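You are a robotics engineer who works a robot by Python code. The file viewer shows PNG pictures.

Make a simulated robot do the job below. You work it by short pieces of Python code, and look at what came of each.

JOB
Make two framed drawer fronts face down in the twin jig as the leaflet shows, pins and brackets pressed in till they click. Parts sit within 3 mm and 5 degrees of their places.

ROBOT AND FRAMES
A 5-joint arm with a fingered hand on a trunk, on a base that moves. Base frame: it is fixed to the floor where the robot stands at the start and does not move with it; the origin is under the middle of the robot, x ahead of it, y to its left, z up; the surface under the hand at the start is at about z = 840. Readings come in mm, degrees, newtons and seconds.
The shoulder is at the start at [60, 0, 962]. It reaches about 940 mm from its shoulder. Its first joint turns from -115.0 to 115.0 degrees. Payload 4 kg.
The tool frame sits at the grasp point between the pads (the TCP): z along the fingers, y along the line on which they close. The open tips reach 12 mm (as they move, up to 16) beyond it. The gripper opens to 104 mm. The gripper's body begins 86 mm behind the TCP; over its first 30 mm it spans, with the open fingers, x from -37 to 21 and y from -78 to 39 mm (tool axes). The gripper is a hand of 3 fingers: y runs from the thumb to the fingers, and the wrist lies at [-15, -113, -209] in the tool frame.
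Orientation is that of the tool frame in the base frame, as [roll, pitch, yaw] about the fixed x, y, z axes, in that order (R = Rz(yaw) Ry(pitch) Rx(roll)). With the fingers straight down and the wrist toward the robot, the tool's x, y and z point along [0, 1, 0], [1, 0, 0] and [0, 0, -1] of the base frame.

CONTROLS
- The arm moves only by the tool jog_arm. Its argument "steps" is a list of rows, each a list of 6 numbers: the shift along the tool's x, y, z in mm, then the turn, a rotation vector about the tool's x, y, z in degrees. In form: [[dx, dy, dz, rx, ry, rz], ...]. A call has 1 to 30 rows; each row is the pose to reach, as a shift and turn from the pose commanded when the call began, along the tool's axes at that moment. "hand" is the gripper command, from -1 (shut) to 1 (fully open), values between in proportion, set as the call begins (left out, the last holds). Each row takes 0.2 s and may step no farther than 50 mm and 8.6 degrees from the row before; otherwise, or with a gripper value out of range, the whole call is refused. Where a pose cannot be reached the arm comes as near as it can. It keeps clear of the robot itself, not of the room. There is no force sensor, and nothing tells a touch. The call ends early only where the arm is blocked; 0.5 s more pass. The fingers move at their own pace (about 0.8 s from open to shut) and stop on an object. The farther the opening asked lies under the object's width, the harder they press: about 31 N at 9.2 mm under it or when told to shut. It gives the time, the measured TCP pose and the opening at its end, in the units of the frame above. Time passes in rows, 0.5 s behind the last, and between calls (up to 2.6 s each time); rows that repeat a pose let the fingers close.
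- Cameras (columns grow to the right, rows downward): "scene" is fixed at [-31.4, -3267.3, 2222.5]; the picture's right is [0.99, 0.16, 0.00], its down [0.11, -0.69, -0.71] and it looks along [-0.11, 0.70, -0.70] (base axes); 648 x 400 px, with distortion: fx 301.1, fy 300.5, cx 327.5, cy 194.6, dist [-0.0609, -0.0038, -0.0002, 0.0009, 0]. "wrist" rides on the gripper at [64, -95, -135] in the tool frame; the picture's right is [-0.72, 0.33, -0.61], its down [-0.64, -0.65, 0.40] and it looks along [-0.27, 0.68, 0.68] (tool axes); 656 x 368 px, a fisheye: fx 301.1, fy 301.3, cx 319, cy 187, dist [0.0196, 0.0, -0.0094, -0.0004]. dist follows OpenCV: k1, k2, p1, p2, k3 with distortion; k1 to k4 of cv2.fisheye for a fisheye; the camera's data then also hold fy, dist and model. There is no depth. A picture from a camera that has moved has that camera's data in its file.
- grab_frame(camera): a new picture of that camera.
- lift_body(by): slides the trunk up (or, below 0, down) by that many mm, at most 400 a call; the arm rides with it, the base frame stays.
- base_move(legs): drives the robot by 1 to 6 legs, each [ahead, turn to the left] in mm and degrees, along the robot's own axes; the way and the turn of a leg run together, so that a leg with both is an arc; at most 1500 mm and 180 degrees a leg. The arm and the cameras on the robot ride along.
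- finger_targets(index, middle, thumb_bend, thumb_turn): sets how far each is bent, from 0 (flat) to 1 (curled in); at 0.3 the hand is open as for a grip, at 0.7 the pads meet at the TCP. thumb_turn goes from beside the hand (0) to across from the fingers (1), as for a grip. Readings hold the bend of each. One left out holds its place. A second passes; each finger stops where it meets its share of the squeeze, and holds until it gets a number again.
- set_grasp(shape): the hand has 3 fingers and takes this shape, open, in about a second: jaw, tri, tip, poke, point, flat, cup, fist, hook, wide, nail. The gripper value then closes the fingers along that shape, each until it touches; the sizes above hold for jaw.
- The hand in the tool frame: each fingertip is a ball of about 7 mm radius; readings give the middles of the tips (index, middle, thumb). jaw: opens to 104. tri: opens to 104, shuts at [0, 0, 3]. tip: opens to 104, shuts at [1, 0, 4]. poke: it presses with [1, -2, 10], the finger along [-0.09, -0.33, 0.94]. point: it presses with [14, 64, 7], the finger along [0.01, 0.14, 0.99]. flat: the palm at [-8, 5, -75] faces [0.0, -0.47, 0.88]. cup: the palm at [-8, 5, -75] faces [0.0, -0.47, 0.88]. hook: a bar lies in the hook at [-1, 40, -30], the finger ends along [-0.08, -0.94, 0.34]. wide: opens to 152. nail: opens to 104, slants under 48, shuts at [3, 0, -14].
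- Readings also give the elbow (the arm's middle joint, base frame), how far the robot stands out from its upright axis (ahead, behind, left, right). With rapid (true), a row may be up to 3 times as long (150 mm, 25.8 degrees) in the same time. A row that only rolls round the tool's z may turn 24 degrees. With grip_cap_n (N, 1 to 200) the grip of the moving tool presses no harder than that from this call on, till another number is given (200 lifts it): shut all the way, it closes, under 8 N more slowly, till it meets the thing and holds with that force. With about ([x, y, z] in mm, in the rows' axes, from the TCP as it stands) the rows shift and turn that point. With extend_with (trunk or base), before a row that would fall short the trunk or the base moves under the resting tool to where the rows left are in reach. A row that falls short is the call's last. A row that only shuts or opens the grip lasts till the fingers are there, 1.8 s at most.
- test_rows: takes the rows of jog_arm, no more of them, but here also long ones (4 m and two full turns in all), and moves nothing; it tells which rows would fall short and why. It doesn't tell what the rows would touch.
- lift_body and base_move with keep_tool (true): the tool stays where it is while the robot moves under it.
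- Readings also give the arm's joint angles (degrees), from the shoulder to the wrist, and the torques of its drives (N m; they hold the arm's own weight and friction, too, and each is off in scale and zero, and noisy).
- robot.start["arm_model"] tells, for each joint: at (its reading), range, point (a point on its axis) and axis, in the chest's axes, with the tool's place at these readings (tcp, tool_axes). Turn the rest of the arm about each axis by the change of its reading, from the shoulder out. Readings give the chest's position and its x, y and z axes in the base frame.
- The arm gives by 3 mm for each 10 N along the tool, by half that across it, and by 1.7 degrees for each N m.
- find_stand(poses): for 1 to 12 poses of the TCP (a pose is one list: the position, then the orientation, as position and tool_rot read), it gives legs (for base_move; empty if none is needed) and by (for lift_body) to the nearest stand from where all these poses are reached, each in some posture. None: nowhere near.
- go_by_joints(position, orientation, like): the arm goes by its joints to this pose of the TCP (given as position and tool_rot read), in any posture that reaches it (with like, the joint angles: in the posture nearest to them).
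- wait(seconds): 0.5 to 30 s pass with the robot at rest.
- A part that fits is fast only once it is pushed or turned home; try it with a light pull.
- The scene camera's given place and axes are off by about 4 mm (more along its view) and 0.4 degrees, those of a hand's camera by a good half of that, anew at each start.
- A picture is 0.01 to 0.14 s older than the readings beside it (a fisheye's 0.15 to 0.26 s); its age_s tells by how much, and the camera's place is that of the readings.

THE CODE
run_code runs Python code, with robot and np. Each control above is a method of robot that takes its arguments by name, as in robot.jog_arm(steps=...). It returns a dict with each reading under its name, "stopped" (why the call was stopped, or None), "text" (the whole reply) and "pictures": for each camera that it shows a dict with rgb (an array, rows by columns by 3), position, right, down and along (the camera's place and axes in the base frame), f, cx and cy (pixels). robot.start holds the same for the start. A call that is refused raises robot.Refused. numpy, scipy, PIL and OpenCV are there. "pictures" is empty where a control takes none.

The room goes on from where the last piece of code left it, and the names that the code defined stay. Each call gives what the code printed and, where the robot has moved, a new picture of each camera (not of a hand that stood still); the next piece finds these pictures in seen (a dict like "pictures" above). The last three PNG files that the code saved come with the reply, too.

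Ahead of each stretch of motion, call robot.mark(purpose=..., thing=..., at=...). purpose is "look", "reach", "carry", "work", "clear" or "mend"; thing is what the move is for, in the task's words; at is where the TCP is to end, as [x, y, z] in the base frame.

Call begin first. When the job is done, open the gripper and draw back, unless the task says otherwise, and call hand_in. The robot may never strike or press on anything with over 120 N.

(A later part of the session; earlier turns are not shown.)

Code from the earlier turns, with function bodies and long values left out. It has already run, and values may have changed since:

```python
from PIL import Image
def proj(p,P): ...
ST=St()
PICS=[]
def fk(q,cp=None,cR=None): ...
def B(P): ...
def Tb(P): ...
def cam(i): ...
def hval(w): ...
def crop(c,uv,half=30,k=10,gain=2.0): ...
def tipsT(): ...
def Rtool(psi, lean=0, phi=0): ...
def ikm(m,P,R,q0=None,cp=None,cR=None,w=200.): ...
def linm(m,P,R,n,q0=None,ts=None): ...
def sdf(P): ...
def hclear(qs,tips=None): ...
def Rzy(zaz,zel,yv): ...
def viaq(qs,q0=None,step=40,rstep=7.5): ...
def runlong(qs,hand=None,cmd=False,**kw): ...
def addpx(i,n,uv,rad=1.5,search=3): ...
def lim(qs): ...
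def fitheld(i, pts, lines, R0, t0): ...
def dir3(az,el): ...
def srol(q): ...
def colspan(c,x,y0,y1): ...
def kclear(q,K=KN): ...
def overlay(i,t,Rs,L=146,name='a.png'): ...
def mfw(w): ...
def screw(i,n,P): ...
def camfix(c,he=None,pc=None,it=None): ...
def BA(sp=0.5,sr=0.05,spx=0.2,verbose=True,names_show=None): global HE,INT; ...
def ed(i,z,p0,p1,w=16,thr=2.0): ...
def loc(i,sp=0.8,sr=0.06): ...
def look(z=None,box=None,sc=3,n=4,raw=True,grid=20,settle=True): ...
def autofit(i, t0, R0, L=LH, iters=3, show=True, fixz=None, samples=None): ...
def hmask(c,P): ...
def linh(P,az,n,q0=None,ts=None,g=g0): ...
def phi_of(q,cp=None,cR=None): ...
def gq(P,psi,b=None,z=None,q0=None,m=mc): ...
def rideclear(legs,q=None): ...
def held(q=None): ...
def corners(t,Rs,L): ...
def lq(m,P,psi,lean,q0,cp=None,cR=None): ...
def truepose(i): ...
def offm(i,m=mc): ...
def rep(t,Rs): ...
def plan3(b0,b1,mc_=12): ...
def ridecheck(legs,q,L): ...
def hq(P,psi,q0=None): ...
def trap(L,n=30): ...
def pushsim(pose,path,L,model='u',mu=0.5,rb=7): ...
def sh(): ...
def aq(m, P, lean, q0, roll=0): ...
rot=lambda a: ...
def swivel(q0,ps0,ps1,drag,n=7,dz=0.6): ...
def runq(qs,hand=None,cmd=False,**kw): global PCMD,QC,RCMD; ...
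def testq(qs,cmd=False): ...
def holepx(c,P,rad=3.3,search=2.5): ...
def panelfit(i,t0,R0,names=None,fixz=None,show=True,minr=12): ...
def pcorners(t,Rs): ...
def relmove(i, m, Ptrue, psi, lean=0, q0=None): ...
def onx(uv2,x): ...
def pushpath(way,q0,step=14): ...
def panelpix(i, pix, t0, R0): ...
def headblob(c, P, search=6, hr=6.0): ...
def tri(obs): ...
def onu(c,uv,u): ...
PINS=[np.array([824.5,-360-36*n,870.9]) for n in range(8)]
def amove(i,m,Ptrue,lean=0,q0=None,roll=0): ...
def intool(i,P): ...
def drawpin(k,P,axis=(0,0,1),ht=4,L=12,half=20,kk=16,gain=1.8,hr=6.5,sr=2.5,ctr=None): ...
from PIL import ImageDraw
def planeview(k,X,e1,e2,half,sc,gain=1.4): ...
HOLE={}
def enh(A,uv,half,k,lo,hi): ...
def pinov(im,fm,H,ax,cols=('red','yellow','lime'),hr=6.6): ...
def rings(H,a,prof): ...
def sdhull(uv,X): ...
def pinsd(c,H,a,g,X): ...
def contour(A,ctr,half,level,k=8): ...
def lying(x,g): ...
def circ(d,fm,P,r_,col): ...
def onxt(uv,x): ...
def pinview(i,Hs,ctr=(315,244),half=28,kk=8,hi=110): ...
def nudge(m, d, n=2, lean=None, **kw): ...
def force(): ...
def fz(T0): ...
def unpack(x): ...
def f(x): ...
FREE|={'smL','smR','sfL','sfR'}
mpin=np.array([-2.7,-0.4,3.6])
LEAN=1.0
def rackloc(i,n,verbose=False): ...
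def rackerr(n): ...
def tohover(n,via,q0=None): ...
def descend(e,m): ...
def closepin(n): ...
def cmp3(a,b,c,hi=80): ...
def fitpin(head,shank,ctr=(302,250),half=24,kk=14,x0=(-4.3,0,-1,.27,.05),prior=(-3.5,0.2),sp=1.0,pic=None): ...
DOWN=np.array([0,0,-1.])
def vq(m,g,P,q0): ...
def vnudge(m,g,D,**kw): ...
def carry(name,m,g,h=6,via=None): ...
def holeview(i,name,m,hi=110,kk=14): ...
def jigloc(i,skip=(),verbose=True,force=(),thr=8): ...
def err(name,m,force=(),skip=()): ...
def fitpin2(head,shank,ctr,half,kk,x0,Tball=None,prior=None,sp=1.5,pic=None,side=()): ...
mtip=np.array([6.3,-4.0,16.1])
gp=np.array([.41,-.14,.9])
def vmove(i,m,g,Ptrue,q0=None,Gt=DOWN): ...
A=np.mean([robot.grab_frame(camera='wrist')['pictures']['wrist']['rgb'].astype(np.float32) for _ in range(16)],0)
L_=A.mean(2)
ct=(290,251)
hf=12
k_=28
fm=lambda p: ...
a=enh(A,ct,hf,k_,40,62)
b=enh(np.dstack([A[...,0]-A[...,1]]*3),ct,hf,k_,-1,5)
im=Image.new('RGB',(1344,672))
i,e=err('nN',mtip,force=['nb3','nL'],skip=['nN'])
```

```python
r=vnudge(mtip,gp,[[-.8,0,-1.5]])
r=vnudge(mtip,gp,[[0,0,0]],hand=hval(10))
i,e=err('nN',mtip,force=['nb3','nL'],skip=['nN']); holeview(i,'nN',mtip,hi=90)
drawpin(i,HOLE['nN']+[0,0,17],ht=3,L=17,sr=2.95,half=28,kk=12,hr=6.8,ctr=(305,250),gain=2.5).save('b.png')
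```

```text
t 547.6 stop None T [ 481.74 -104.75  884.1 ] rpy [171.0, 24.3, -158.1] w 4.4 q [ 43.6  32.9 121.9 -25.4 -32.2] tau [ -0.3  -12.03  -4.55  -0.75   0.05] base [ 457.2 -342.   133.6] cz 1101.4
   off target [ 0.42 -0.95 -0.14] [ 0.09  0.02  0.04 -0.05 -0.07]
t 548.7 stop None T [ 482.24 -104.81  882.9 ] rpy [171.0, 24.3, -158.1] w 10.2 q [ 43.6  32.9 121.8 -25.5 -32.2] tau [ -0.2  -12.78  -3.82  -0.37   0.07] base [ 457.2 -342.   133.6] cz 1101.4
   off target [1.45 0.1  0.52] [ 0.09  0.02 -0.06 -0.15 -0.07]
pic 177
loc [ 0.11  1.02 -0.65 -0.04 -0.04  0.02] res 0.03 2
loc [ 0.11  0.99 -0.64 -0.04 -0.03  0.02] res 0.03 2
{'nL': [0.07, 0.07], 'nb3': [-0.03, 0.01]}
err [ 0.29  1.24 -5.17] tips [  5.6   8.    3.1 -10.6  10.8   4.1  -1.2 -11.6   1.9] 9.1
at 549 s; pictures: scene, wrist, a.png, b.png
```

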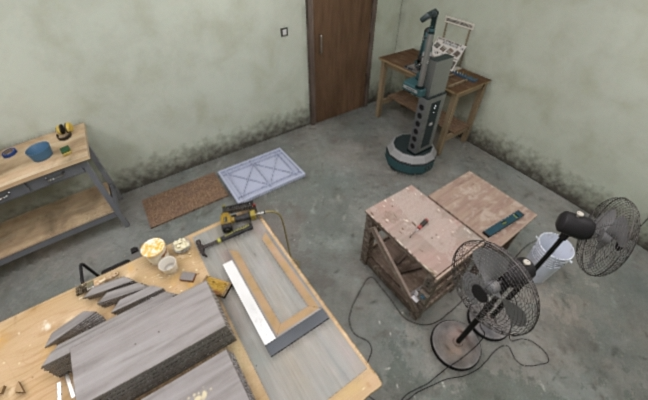

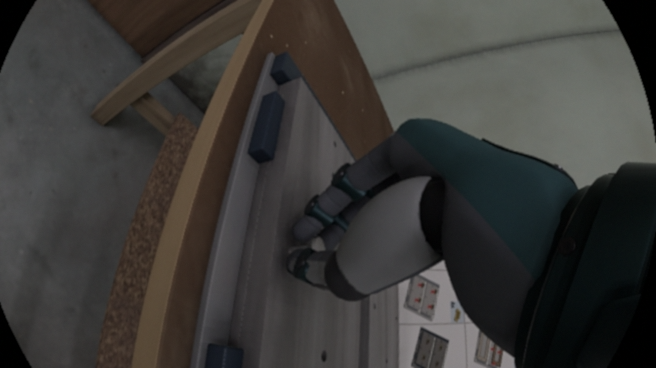

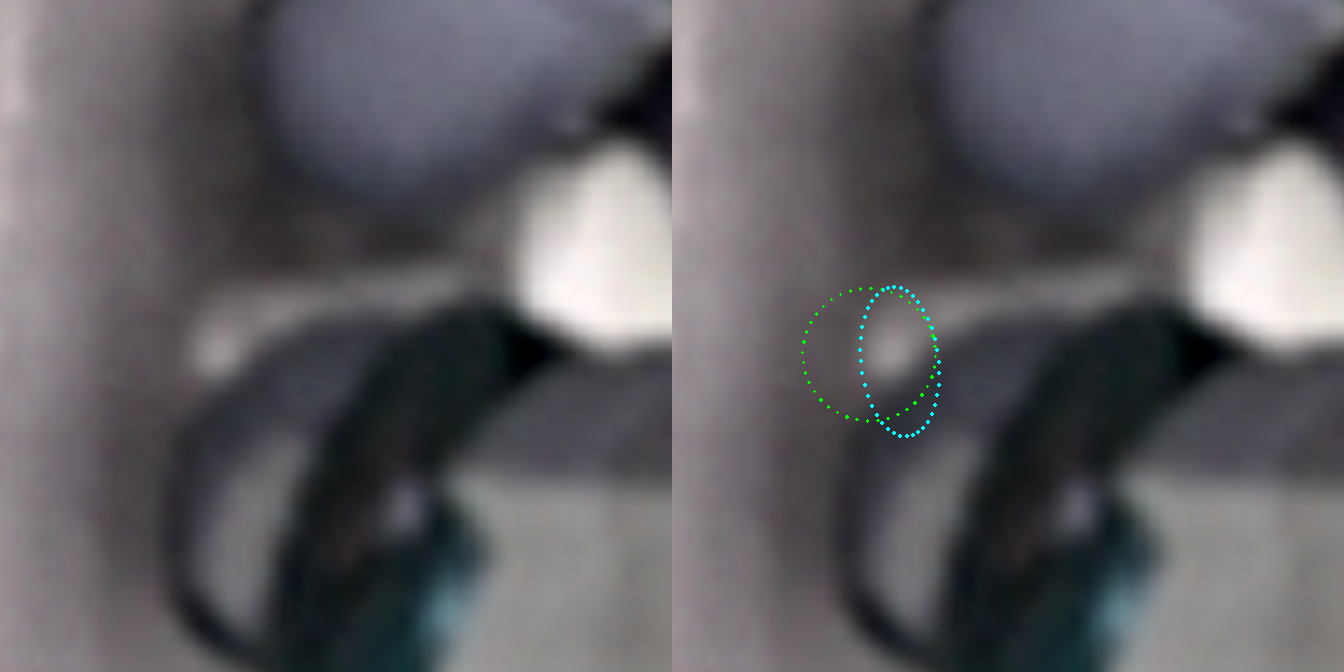

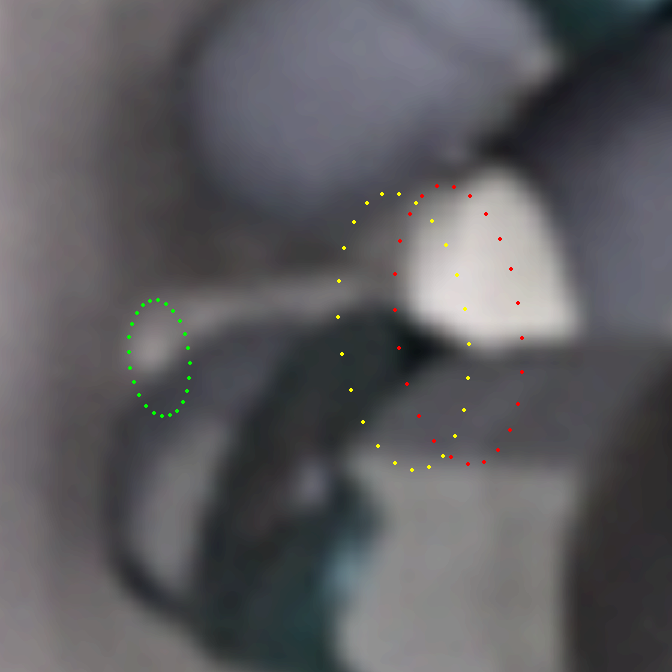

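```python
r=vnudge(mtip,gp,[[0,0,0.7]],hand=hval(24))
i,e=err('nN',mtip,force=['nb3','nL'],skip=['nN'])
im=Image.new('RGB',(1344,672))
for k,h in enumerate((13,19)): im.paste(drawpin(i,HOLE['nN']+[0,0,h],ht=3,L=h,sr=2.95,half=28,kk=12,hr=6.8,ctr=(305,250),gain=2.5),(672*k,0))
im.save('b.png')
```

```text
t 550.5 stop None T [ 482.13 -102.33  884.7 ] rpy [171.0, 24.3, -158.1] w 27.1 q [ 43.5  32.7 121.7 -25.1 -32.3] tau [ -0.01 -10.12  -1.71   0.47   0.12] base [ 457.2 -342.   133.6] cz 1101.4
   off target [0.88 0.83 1.43] [-0.01 -0.07 -0.18  0.16 -0.17]
pic 178
loc [ 1.17  1.57 -0.89 -0.04 -0.04 -0.01] res 0.03 2
loc [ 1.17  1.54 -0.88 -0.04 -0.04 -0.01] res 0.03 2
{'nL': [0.05, 0.08], 'nb3': [-0.02, 0.01]}
err [ 1.16  1.15 -3.35] tips [  5.9  19.    3.8 -11.2  18.9   4.2   0.1 -22.    3.2] 26.4
at 551 s; pictures: scene, wrist, b.png
```

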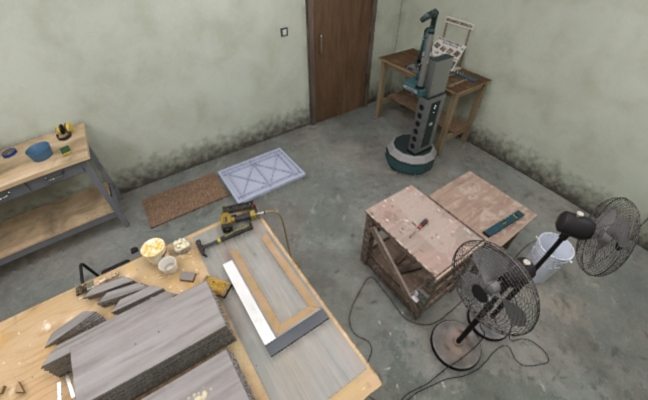

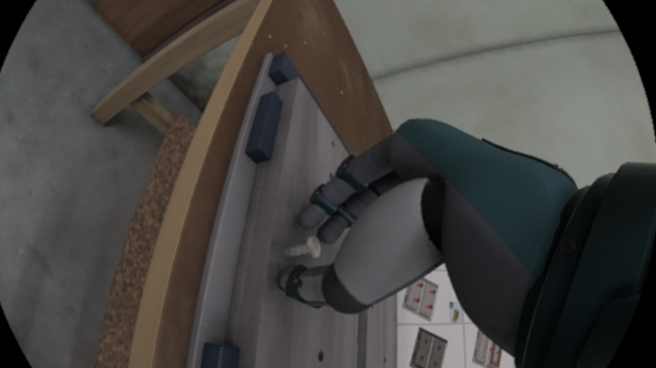

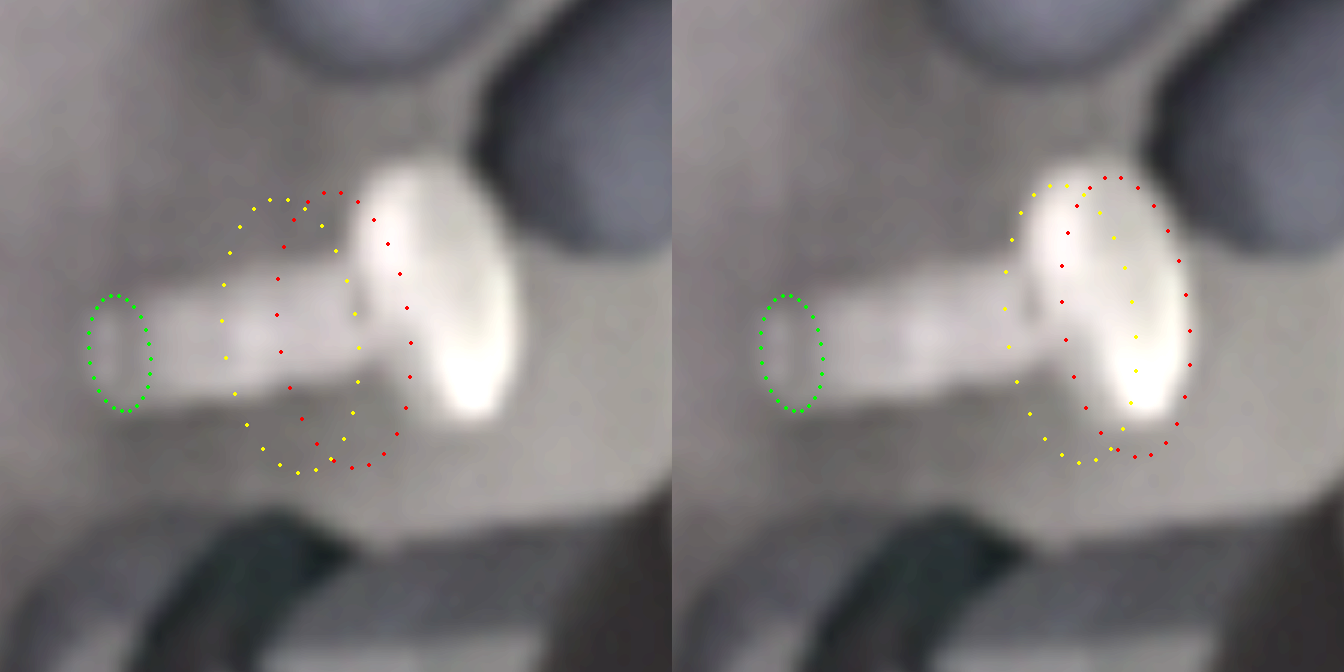

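```python
FREE.discard('nN'); ZG=869.7
robot.mark(purpose='clear',thing='pin',at=[float(x) for x in B(HOLE['nN']+[0,0,50])])
r=vnudge(mtip,gp,[[0,0,4],[0,0,12],[0,0,24],[0,0,36]])
r=tohover(4,[[560,-190,925],[790,-440,912]]); i,e=rackerr(4)
r=descend(e,mpin); i,e=rackerr(4)
```

```text
t 552.5 stop None T [ 481.31 -104.19  919.7 ] rpy [171.0, 24.4, -158.2] w 23.1 q [ 43.5  27.5 122.3 -20.5 -32.2] tau [ -0.13 -13.55  -5.84  -0.93   0.04] base [ 457.2 -342.   133.6] cz 1101.4
   off target [ 0.17  0.4  -0.59] [-0.01  0.06  0.04 -0.19 -0.07]
t 557.9 stop None T [ 824.66 -501.09  883.2 ] rpy [-178.8, 0.0, 132.9] w 19.2 q [90.7 57.3 65.4 21.4  0.1] tau [ -0.58 -21.19  -7.49  -0.83   0.06] base [ 457.2 -342.   133.6] cz 1101.4
   off target [-1.16 -0.68 -0.84] [ 0.05 -0.12  0.33 -0.1   0.1 ]
pic 179
loc [-0.75  0.47  0.69  0.03  0.03 -0.1 ] res 0.13 4
loc [-0.75  0.47  0.68  0.03  0.03 -0.1 ] res 0.14 4
err [-1.52 -0.28 10.41] head [1.02 0.22] 47 lean 1.0 tips [  6.4  17.    4.7 -10.9  17.1   3.4   0.4 -18.6   2.9] 19.2
t 559.4 stop None T [ 825.31 -502.    873.  ] rpy [-178.8, 0.0, 132.9] w 19.2 q [90.8 58.6 64.6 20.9  0. ] tau [ -0.49 -20.79  -7.75  -0.9    0.04] base [ 457.2 -342.   133.6] cz 1101.4
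   off target [-0.81 -2.14 -0.16] [ 0.17 -0.1   0.18  0.03  0.  ]
pic 180
loc [-0.94 -0.85  1.92  0.06  0.06 -0.13] res 0.14 4
loc [-0.95 -0.84  1.9   0.06  0.06 -0.14] res 0.14 4
err [ 0.32 -1.16  0.3 ] head [ 0.58 -0.38] 69 lean 1.0 tips [  6.4  17.    4.7 -10.9  17.1   3.4   0.4 -18.6   2.9] 19.2
at 560 s; pictures: scene, wrist
```

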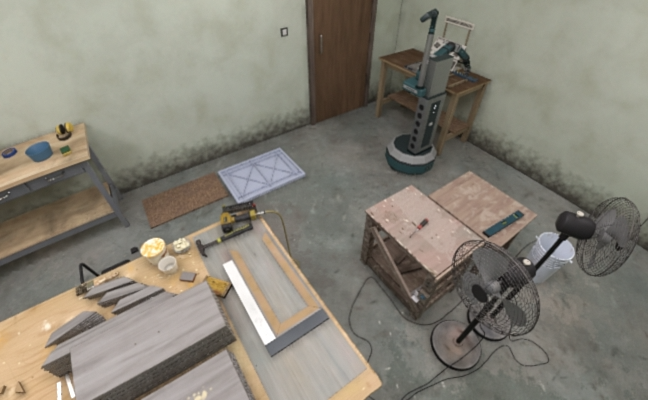

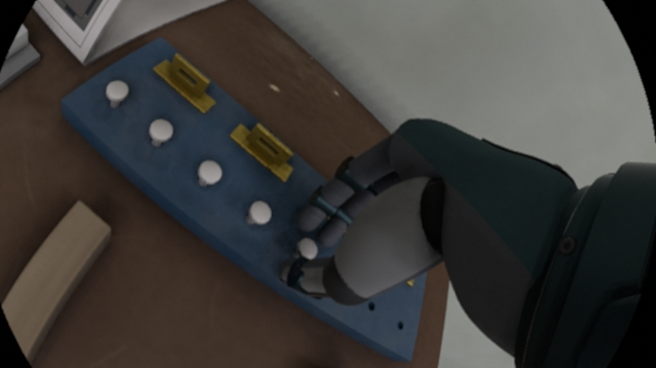

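```python
r=nudge(mpin,[[0,0.6,-.1]]); i,e=rackerr(4)
if np.abs(e[:2]).max()<0.9 and abs(e[2])<0.6:
    i,e=closepin(4); cmp3(145,165,i)
```

```text
t 560.6 stop None T [ 826.21 -500.5   872.3 ] rpy [-178.8, -0.1, 132.9] w 19.2 q [90.7 58.6 64.7 20.8  0.1] tau [ -0.18 -21.28  -7.2   -0.92   0.01] base [ 457.2 -342.   133.6] cz 1101.4
   off target [-1.07 -1.53 -0.59] [ 0.12 -0.11  0.28 -0.06  0.1 ]
pic 181
loc [-1.47 -0.42  1.11  0.04  0.05 -0.13] res 0.13 4
loc [-1.48 -0.41  1.1   0.04  0.05 -0.13] res 0.13 4
err [ 0.24 -0.21 -0.19] head [ 0.49 -0.1 ] 70 lean 1.0 tips [  6.4  17.    4.7 -10.9  17.1   3.4   0.4 -18.6   2.9] 19.2
t 562.4 stop None T [ 826.01 -501.71  873.1 ] rpy [-178.8, 0.0, 132.9] w 6.8 q [90.7 58.5 64.7 20.8  0. ] tau [ -0.49 -20.83  -7.51  -0.74   0.06] base [ 457.2 -342.   133.6] cz 1101.4
   off target [-0.75 -1.54  0.74] [ 0.12 -0.21  0.28 -0.06  0.  ]
pic 182
loc [-0.96  1.05  0.01  0.04  0.04 -0.11] res 0.14 4
loc [-0.96  1.05  0.02  0.04  0.04 -0.11] res 0.14 4
err [ 0.07 -0.79  0.74] head [4.5  2.68] 5 lean 0.9 tips [  6.1   7.1   3.4 -11.    9.3   3.7   1.  -10.4   3.3] 6.3
at 563 s; pictures: scene, wrist, a.png
```

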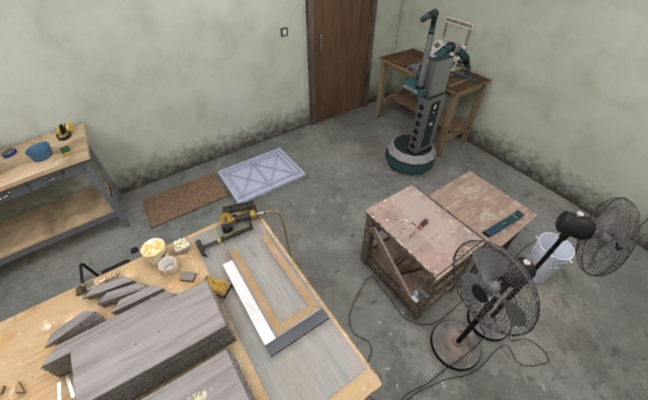

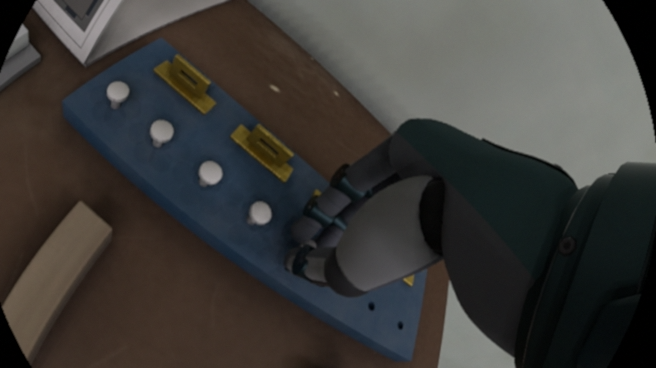

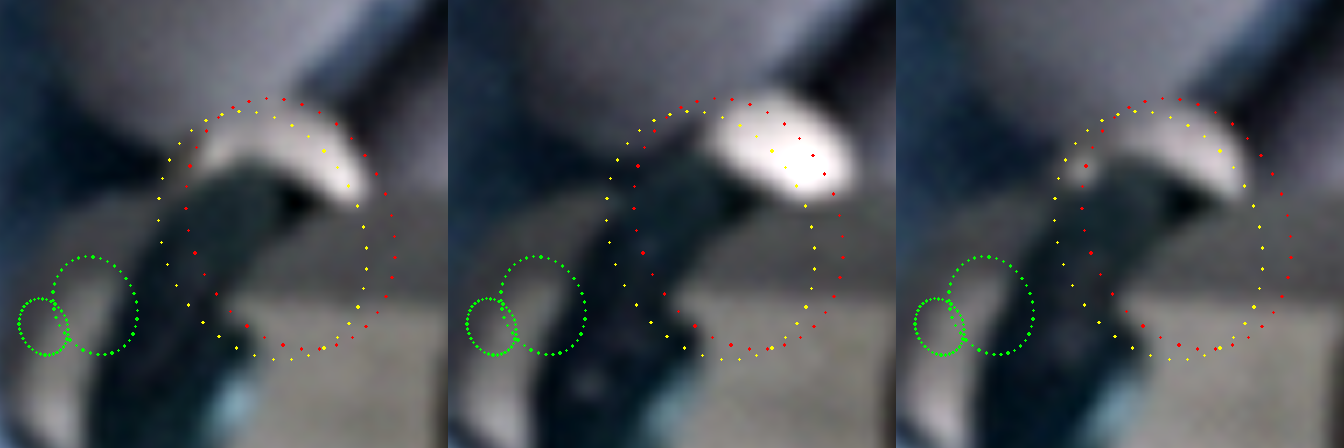

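```python
r=nudge(mpin,[[0,0.4,-1.2],[0,0.4,-2.4],[0,0.4,-3.6],[0,0.4,-3.6]],hand=-1,grip_cap_n=2.5); i1,e=rackerr(4)
cmp3(146,182,i1)
```

```text
t 563.9 stop None T [ 827.2  -500.91  871.5 ] rpy [-179.0, 0.0, 132.9] w 6.3 q [90.7 58.8 64.6 20.6  0. ] tau [ -0.17 -17.91  -5.8   -0.41   0.  ] base [ 457.2 -342.   133.6] cz 1101.4
   off target [-0.78 -1.9   1.83] [ 0.15 -0.26  0.22  0.05  0.  ]
pic 183
loc [-0.45 -0.79 -0.38  0.01  0.03 -0.11] res 0.11 4
loc [-0.45 -0.79 -0.38  0.01  0.03 -0.11] res 0.11 4
err [ 0.48 -0.36 -1.53] head [4.06 1.24] 14 lean 0.9 tips [  5.6   6.6   3.5 -11.    9.3   3.7   0.1 -11.    3.2] 6.4
at 564 s; pictures: scene, wrist, a.png
```

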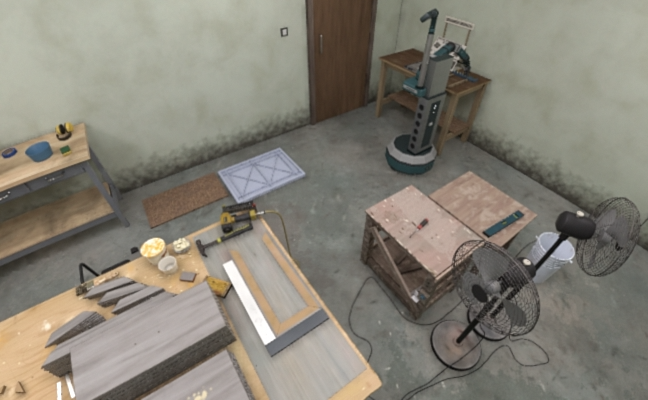

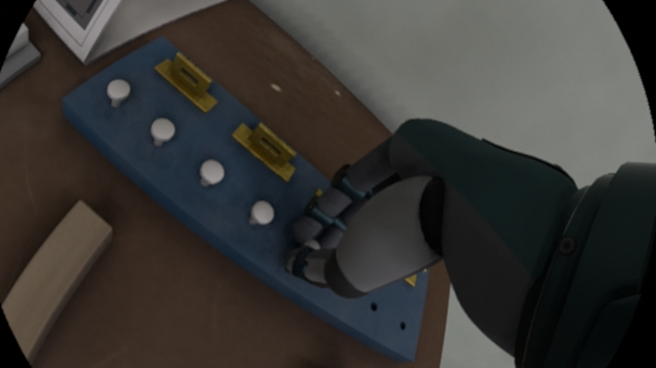

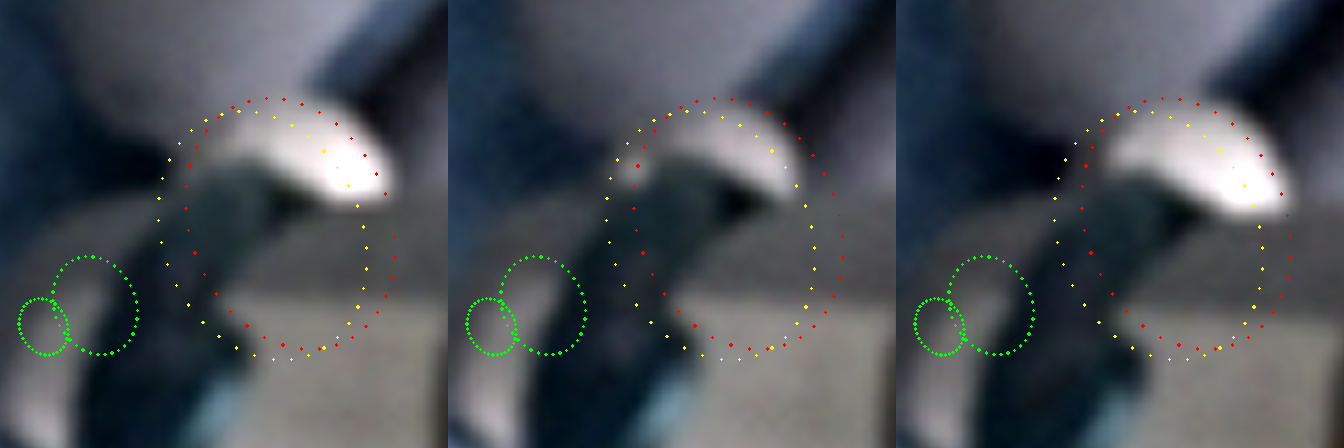

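```python
robot.mark(purpose='carry',thing='pin',at=[float(x) for x in B([*PINS[4][:2],903])])
r=nudge(mpin,[[-.4,0,1.5],[-.4,0,4],[-.4,0,7],[-.4,0,9]],hand=-1,grip_cap_n=4); i2,e=rackerr(4); print(intool(i2,PINS[4]-[0,0,12.4]))
cmp3(147,166,i2)
```

```text
t 565.5 stop None T [ 826.05 -499.51  877.1 ] rpy [-178.9, 0.0, 133.0] w 4.8 q [90.6 58.  65.  21.1  0.1] tau [ -0.7  -21.11  -7.33  -0.83   0.07] base [ 457.2 -342.   133.6] cz 1101.4
   off target [-1.13 -0.74 -1.32] [ 0.05 -0.11  0.38 -0.16  0.1 ]
pic 184
loc [ 0.6  -0.65 -0.03 -0.   -0.   -0.15] res 0.16 4
loc [ 0.6  -0.65 -0.03 -0.   -0.   -0.15] res 0.16 4
err [-0.59  0.81  5.55] head [ 4.12 -2.87] 3 lean 1.0 tips [  5.6   7.    4.3 -11.    9.3   3.7   0.1 -11.    3.2] 4.8
[-3.5   0.49 20.33]
at 566 s; pictures: scene, wrist, a.png
```

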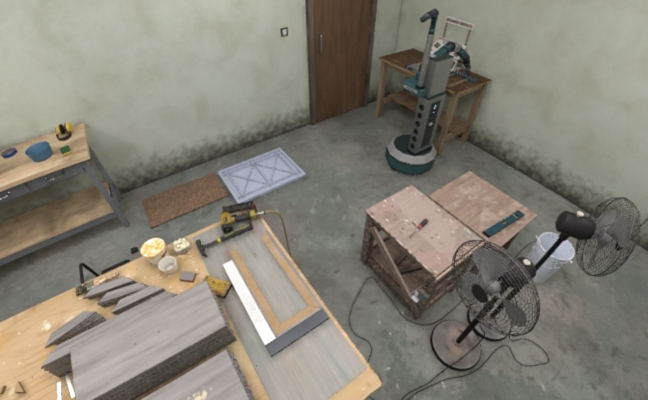

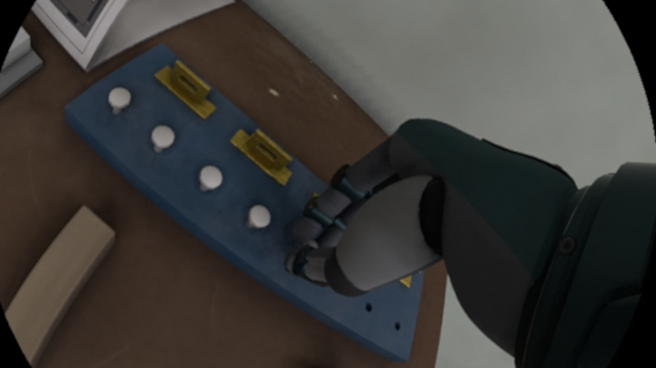

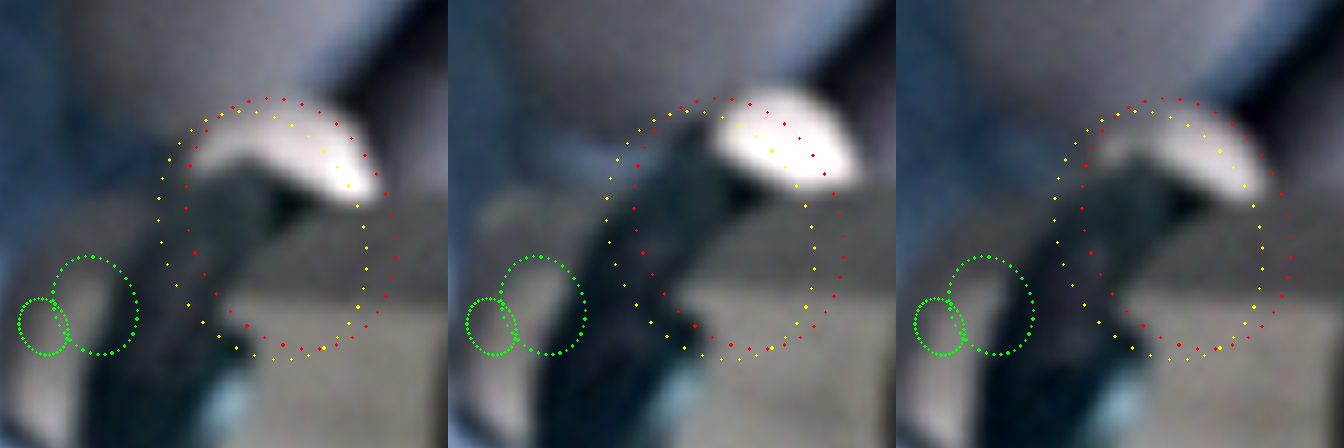

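```python
import inspect
print(mpin,LEAN,ZG,sorted(FREE),len(PICS))
robot.mark(purpose='carry',thing='pin',at=[float(x) for x in B(HOLE['nF']+[0,0,18])])
nudge(mpin,[[0,0,8],[0,0,16],[0,0,25]],lean=LEAN)
i=look(None,raw=False); cmp3(148,166,i); print(i,ST.w,ST.tips)
```

```text
[-2.7 -0.4  3.6] 1.0 869.7 ['fF', 'fL', 'fN', 'fb1', 'fb2', 'fb3', 'fb4', 'nF', 'nL', 'nR', 'nb1', 'nb2', 'nb3', 'nb4', 'sfL', 'sfR', 'smL', 'smR'] 185
t 567.0 stop None T [ 825.36 -500.8   902.1 ] rpy [-179.0, 0.0, 132.9] w 4.8 q [90.7 55.7 64.9 23.4  0. ] tau [ -0.53 -20.2   -7.95  -0.72   0.07] base [ 457.2 -342.   133.6] cz 1101.4
   off target [-0.81 -1.95 -0.17] [ 0.15 -0.12  0.26 -0.13  0.  ]
pic 185
185 5.3 [[  5.1   7.4   4.2]
 [-11.    9.3   3.7]
 [  0.1 -11.    3.2]]
at 567 s; pictures: scene, wrist, a.png
```

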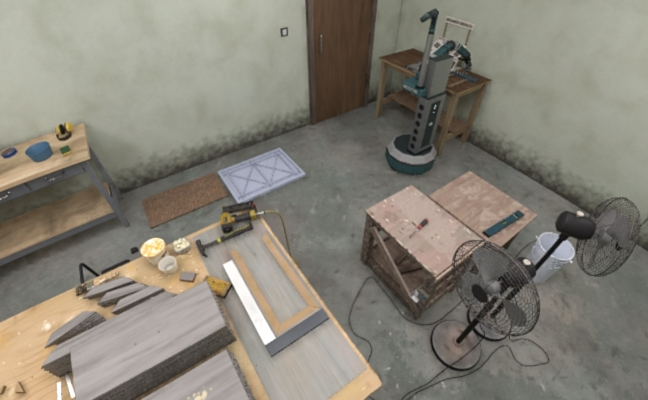

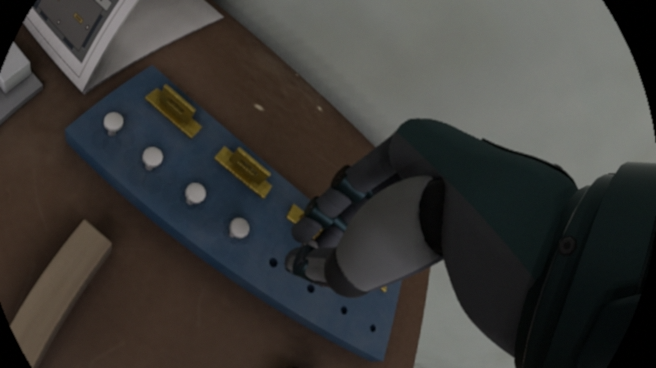

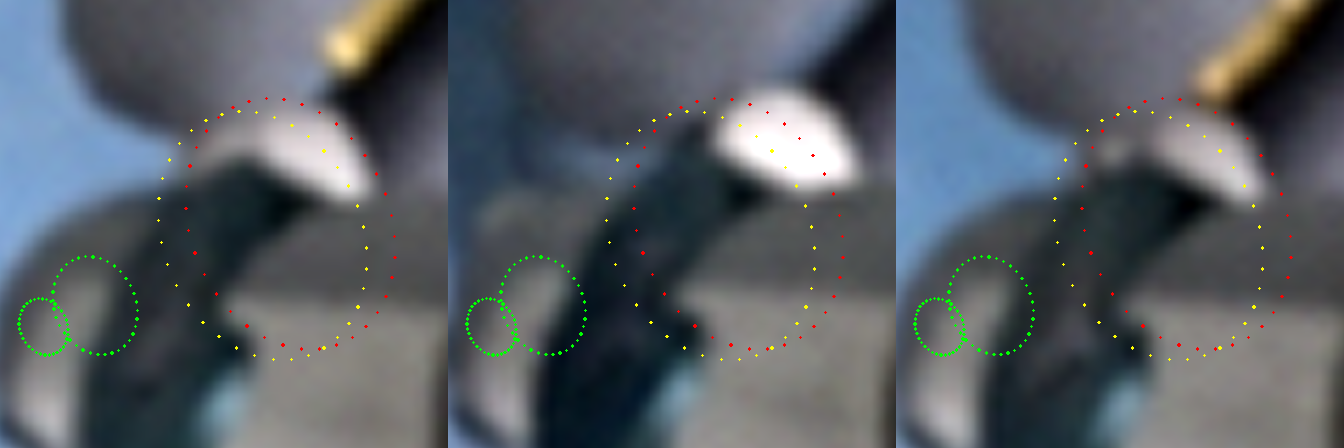

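```python
mtip=np.array([-2.7,0.2,26.3])
def carry2(name,m,h=6,lean=1.0):
    P=HOLE[name]; robot.mark(purpose='carry',thing='pin',at=[float(x) for x in B(P+[0,0,18])])
    p,R=fk(ST.q); P0=Tb(p+R@m); d=P0-P; d[2]=0; L=np.linalg.norm(d); d/=L; qs=[];q=ST.q
    for X in [P0-d*50+[0,0,900-P0[2]],P+d*45+[0,0,29],P+d*4+[0,0,h+8]]:
        q=aq(m,X,lean,q); qs.append(q)
    qe=aq(m,P+[0,0,h],lean,q); qq=viaq(qs,step=38); qq=qq+[qe]
    return runlong(qq)
carry2('nF',mtip)
i,e=err('nF',mtip,skip=('nF',))
```

```text
t 571.4 stop None T [ 592.51 -101.75  900.8 ] rpy [-178.9, 0.1, 171.4] w 5.4 q [52.4 41.3 92.5 10.2 -0.1] tau [ -0.44 -16.93  -7.13  -0.79   0.04] base [ 457.2 -342.   133.6] cz 1101.4
   off target [ 1.08  0.65 -1.52] [ 0.02  0.33 -0.33  0.01 -0.1 ]
pic 186
loc [ 0.18  1.34 -0.07 -0.09 -0.02 -0.03] res 0.21 6
loc [ 0.17  1.33 -0.08 -0.09 -0.03 -0.03] res 0.21 6
{'fL': [-0.01, -0.06], 'fb1': [-0.08, 0.08], 'nL': [0.08, 0.07], 'nb1': [0.02, -0.16], 'nb2': [-0.13, 0.01], 'smL': [0.14, 0.13]}
err [2.11 1.83 4.46] tips [  5.7   7.4   3.5 -11.    9.3   3.7  -0.2 -10.6   2.8] 5.4
at 572 s; pictures: scene, wrist
```

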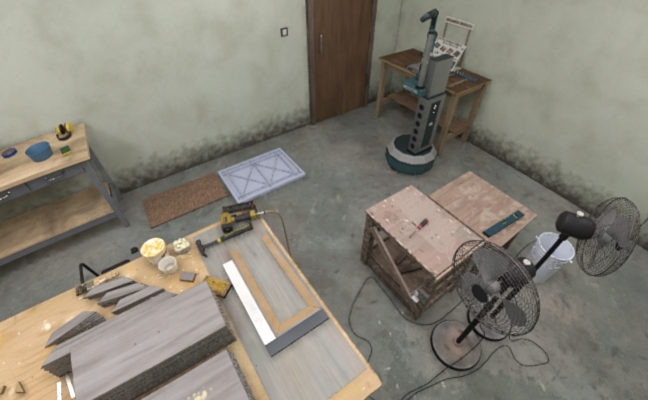

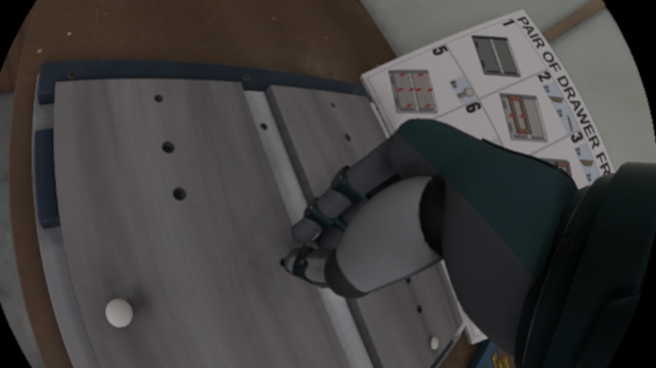

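```python
nudge(mtip,[[-2.1,-1.8,-1.5],[-2.1,-1.8,-3.3]],lean=1.0)
i,e=err('nF',mtip,skip=('nF',)); cmp3(148,185,i)
```

```text
t 572.6 stop None T [ 589.92 -103.28  899.2 ] rpy [-178.9, 0.0, 171.4] w 5.4 q [52.4 41.3 93.3  9.5 -0.1] tau [ -0.79 -17.13  -6.72  -0.9    0.09] base [ 457.2 -342.   133.6] cz 1101.4
   off target [ 0.51  0.28 -2.35] [ 0.    0.36 -0.25  0.   -0.1 ]
pic 187
loc [ 0.86  0.32 -1.79 -0.08 -0.    0.02] res 0.26 6
loc [ 0.86  0.31 -1.78 -0.08 -0.    0.02] res 0.25 6
{'fL': [-0.01, -0.02], 'fb1': [0.05, -0.1], 'nL': [0.06, -0.02], 'nb1': [-0.02, -0.04], 'nb2': [0.0, -0.0], 'smL': [-0.0, 0.25]}
err [-0.05  0.49  1.09] tips [  5.7   7.4   3.5 -11.    9.3   3.7  -0.2 -10.6   2.8] 5.4
at 573 s; pictures: scene, wrist, a.png
```

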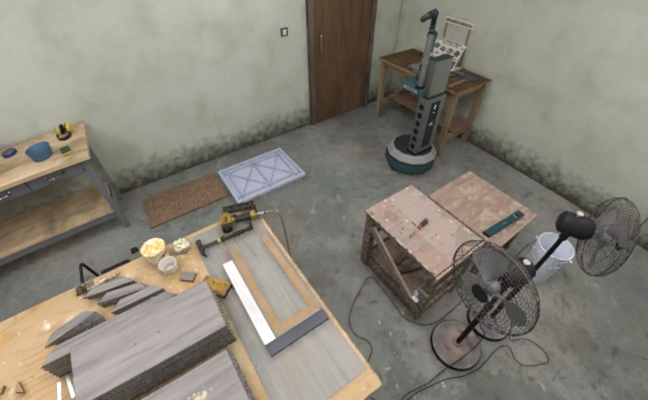

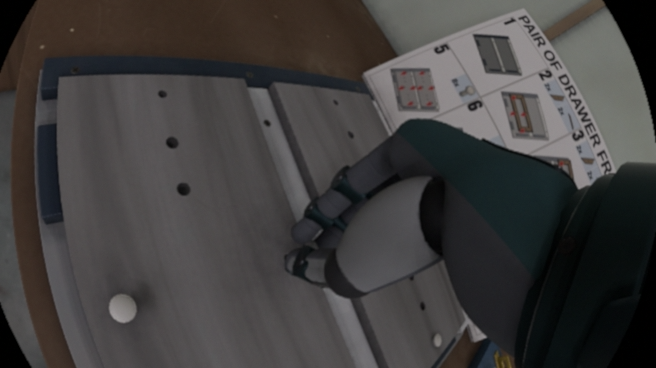

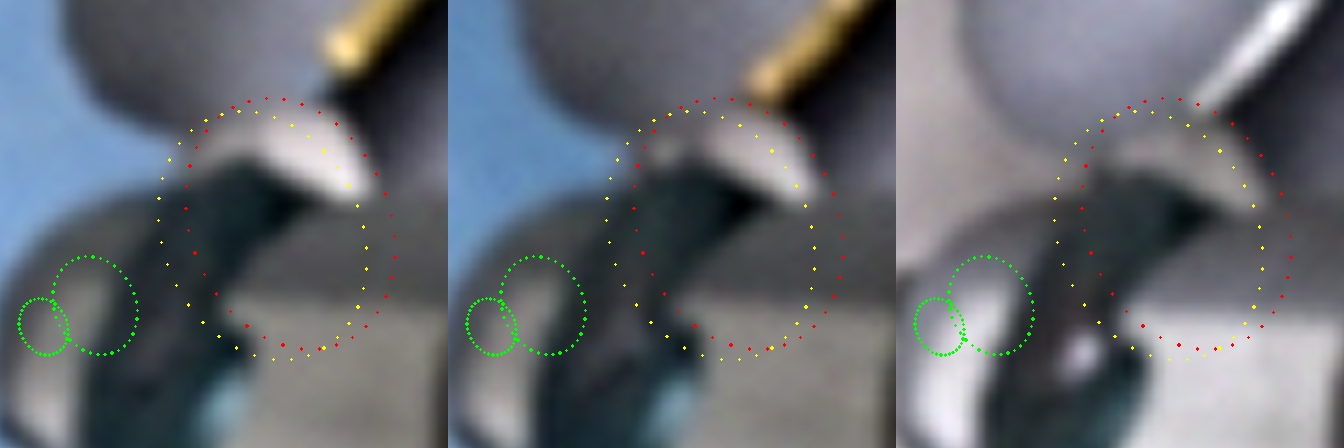

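```python
FREE.discard('nF')
nudge(mtip,[[0,-.3,-2],[0,-.3,-4.5]],lean=1.0)
i,e=err('nF',mtip); cmp3(148,187,i)
```

```text
t 574.4 stop None T [ 590.63 -103.13  894.7 ] rpy [-178.9, 0.1, 171.4] w 5.5 q [52.4 41.6 93.4  9.  -0.1] tau [ -0.49 -17.21  -6.23  -0.72   0.06] base [ 457.2 -342.   133.6] cz 1101.4
   off target [ 0.53  0.6  -0.88] [-0.02  0.2  -0.21  0.02 -0.1 ]
pic 188
loc [ 1.56  1.54 -1.   -0.1  -0.05 -0.12] res 0.23 6
loc [ 1.56  1.53 -0.99 -0.1  -0.05 -0.12] res 0.23 6
{'fL': [-0.07, -0.04], 'fb1': [0.06, 0.02], 'nL': [0.09, 0.08], 'nb1': [0.03, -0.09], 'nb2': [-0.07, -0.04], 'smL': [0.02, 0.23]}
err [-0.47 -0.21 -2.5 ] tips [  5.7   7.4   3.5 -11.    9.3   3.7  -0.2 -10.6   2.8] 5.5
at 575 s; pictures: scene, wrist, a.png
```

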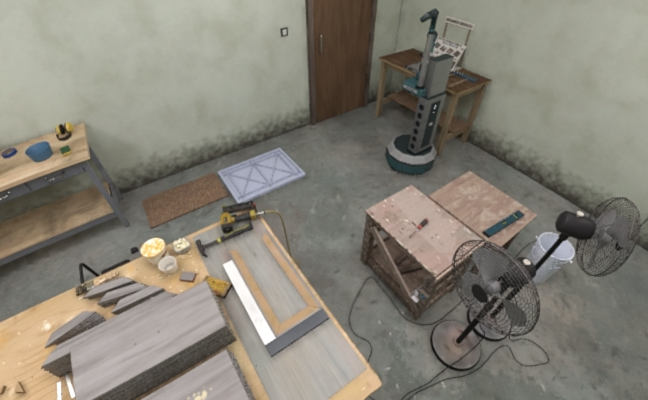

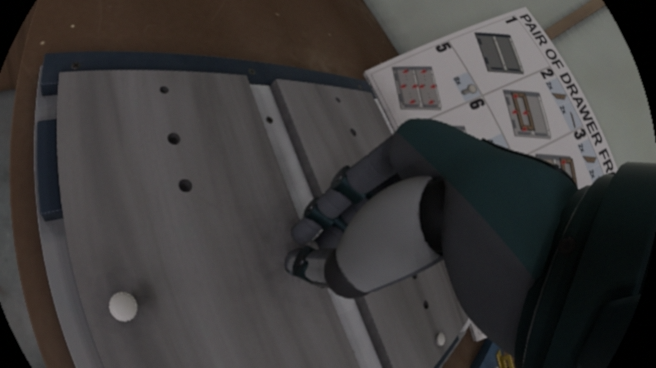

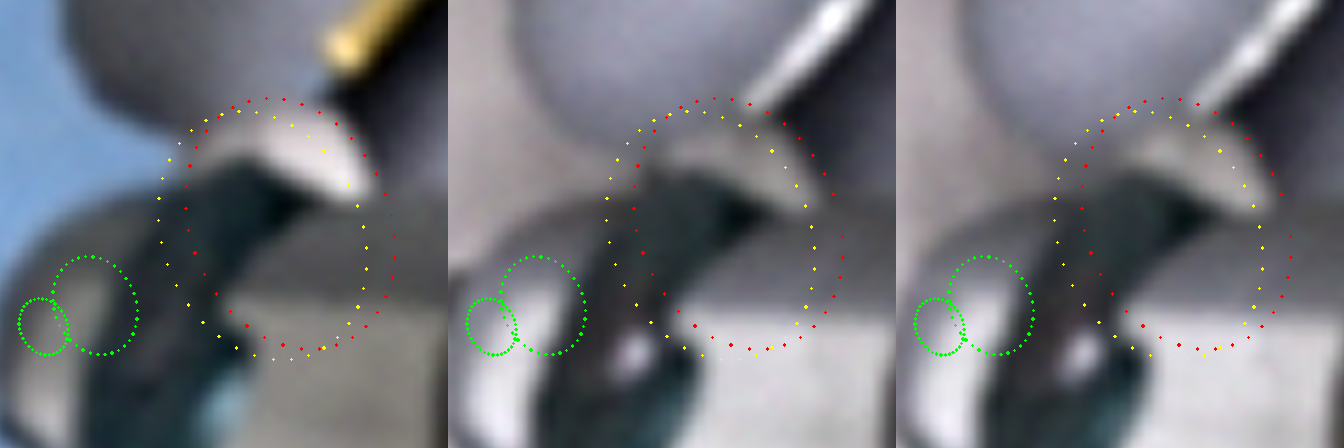

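```python
nudge(mtip,[[0.2,0,-2.7],[0.3,0,-5.5]],lean=1.0)
i,e=err('nF',mtip); cmp3(187,188,i)
```

```text
t 575.8 stop None T [ 590.27 -102.78  889.  ] rpy [-179.1, 0.0, 171.4] w 5.3 q [52.4 42.2 93.4  8.4  0. ] tau [ -0.41 -16.58  -6.6   -0.74   0.04] base [ 457.2 -342.   133.6] cz 1101.4
   off target [ 0.13  0.65 -0.88] [-0.04  0.18 -0.16 -0.01  0.  ]
pic 189
loc [ 0.26  1.59 -1.95 -0.04 -0.1   0.04] res 0.37 6
loc [ 0.25  1.57 -1.95 -0.04 -0.1   0.04] res 0.36 6
{'fL': [-0.14, -0.11], 'fb1': [0.09, -0.07], 'nL': [0.14, 0.08], 'nb1': [-0.03, -0.04], 'nb2': [-0.01, -0.06], 'smL': [-0.01, 0.36]}
err [-0.64 -0.76 -8.  ] tips [  5.1   4.9   2.6 -11.6   9.4   3.9  -0.2  -9.3   2.3] 3.6
at 576 s; pictures: scene, wrist, a.png
```

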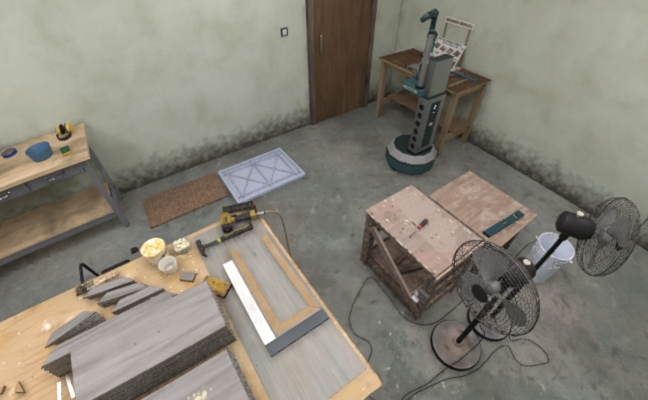

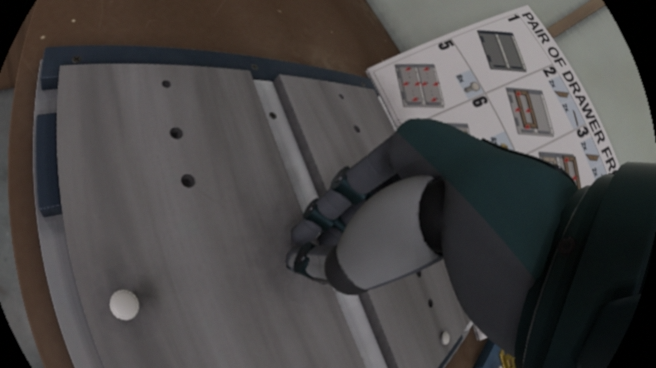

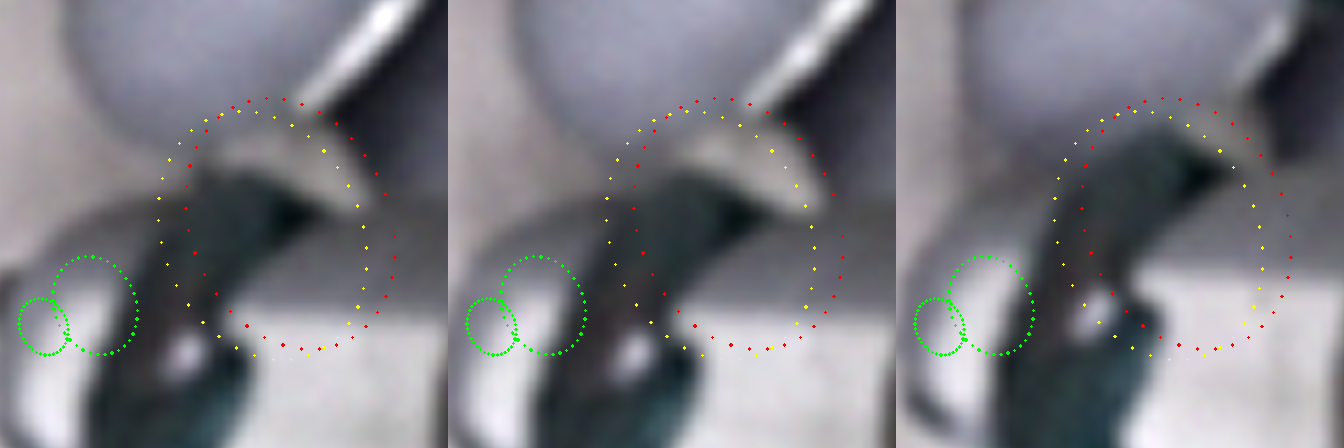

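```python
i=look(None,raw=False,n=6,settle=False); print(ST.tips,ST.w)
im=Image.new('RGB',(1344,672))
im.paste(enh(PICS[188]['rgb'],(305,250),42,8,5,90),(0,0)); im.paste(enh(PICS[i]['rgb'],(305,250),42,8,5,90),(672,0)); im.save('a.png')
```

```text
pic 190
[[  5.1   4.9   2.6]
 [-11.6   9.4   3.9]
 [ -0.2  -9.3   2.3]] 3.6
at 576 s; pictures: a.png
```

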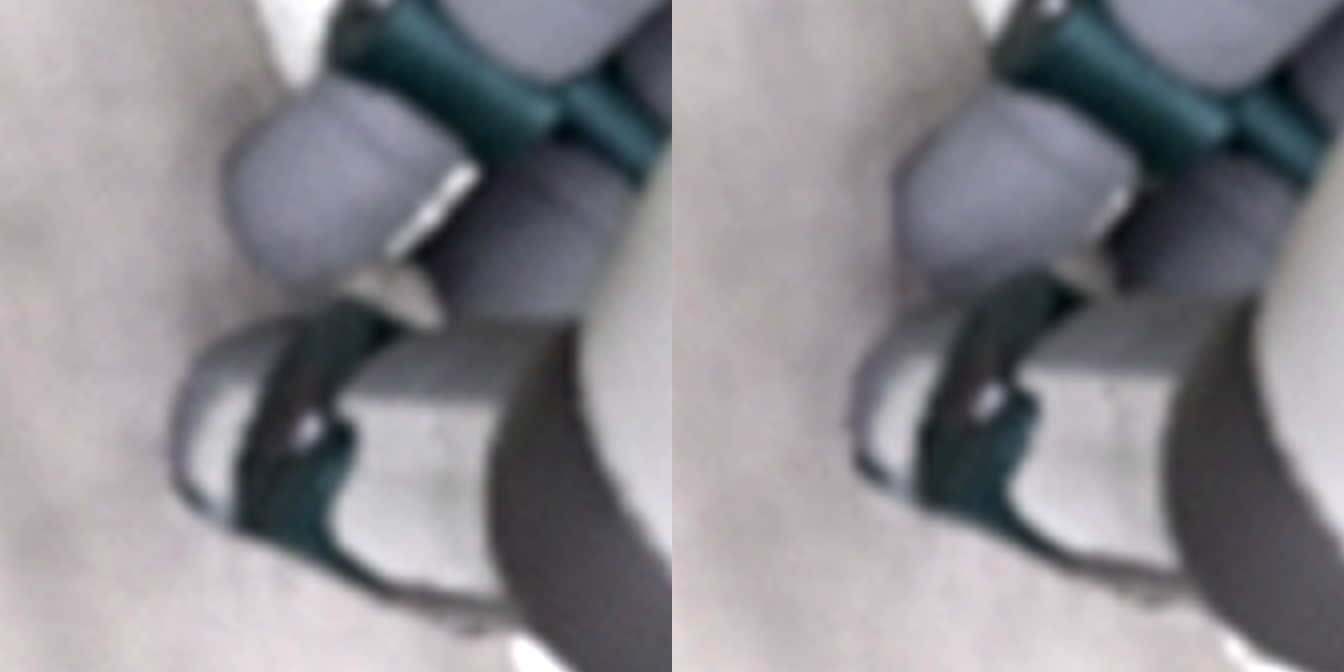

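```python
robot.mark(purpose='clear',thing='pin',at=[float(x) for x in B(HOLE['nF']+[0,0,50])])
nudge(mtip,[[0,0,0],[0,0,0],[0,0,4],[0,0,14],[0,0,28]],lean=1.0,hand=hval(22))
i=look(None,raw=False); jigloc(i)
def standing(i,name):
    c=cam(i); P=HOLE[name]; out=[]
    im,fm=crop(c,proj(c,B(P+[0,0,10])),28,12,1.8); d=ImageDraw.Draw(im)
    for x in fm(proj(c,rings(B(P+[0,0,19]),DOWN,[(6.65,0),(3.25,19)]))): d.ellipse([x[0]-1.2,x[1]-1.2,x[0]+1.2,x[1]+1.2],fill='red')
    return im
standing(i,'nF').save('a.png')
```

```text
t 578.6 stop None T [ 589.58 -103.78  916.4 ] rpy [-179.0, -0.1, 171.4] w 21.5 q [52.4 39.3 93.3 11.4 -0.1] tau [ -0.69 -16.66  -7.15  -0.76   0.06] base [ 457.2 -342.   133.6] cz 1101.4
   off target [ 0.17  0.54 -1.76] [-0.04  0.21 -0.07 -0.14 -0.1 ]
pic 191
loc [ 0.72  0.99 -0.97 -0.12 -0.01 -0.08] res 0.3 6
loc [ 0.72  0.98 -0.97 -0.12 -0.01 -0.08] res 0.3 6
{'fL': [0.08, -0.14], 'fb1': [0.05, 0.09], 'nL': [0.11, 0.02], 'nb1': [0.01, -0.06], 'nb2': [-0.05, -0.06], 'smL': [-0.11, 0.32]}
at 579 s; pictures: scene, wrist, a.png
```

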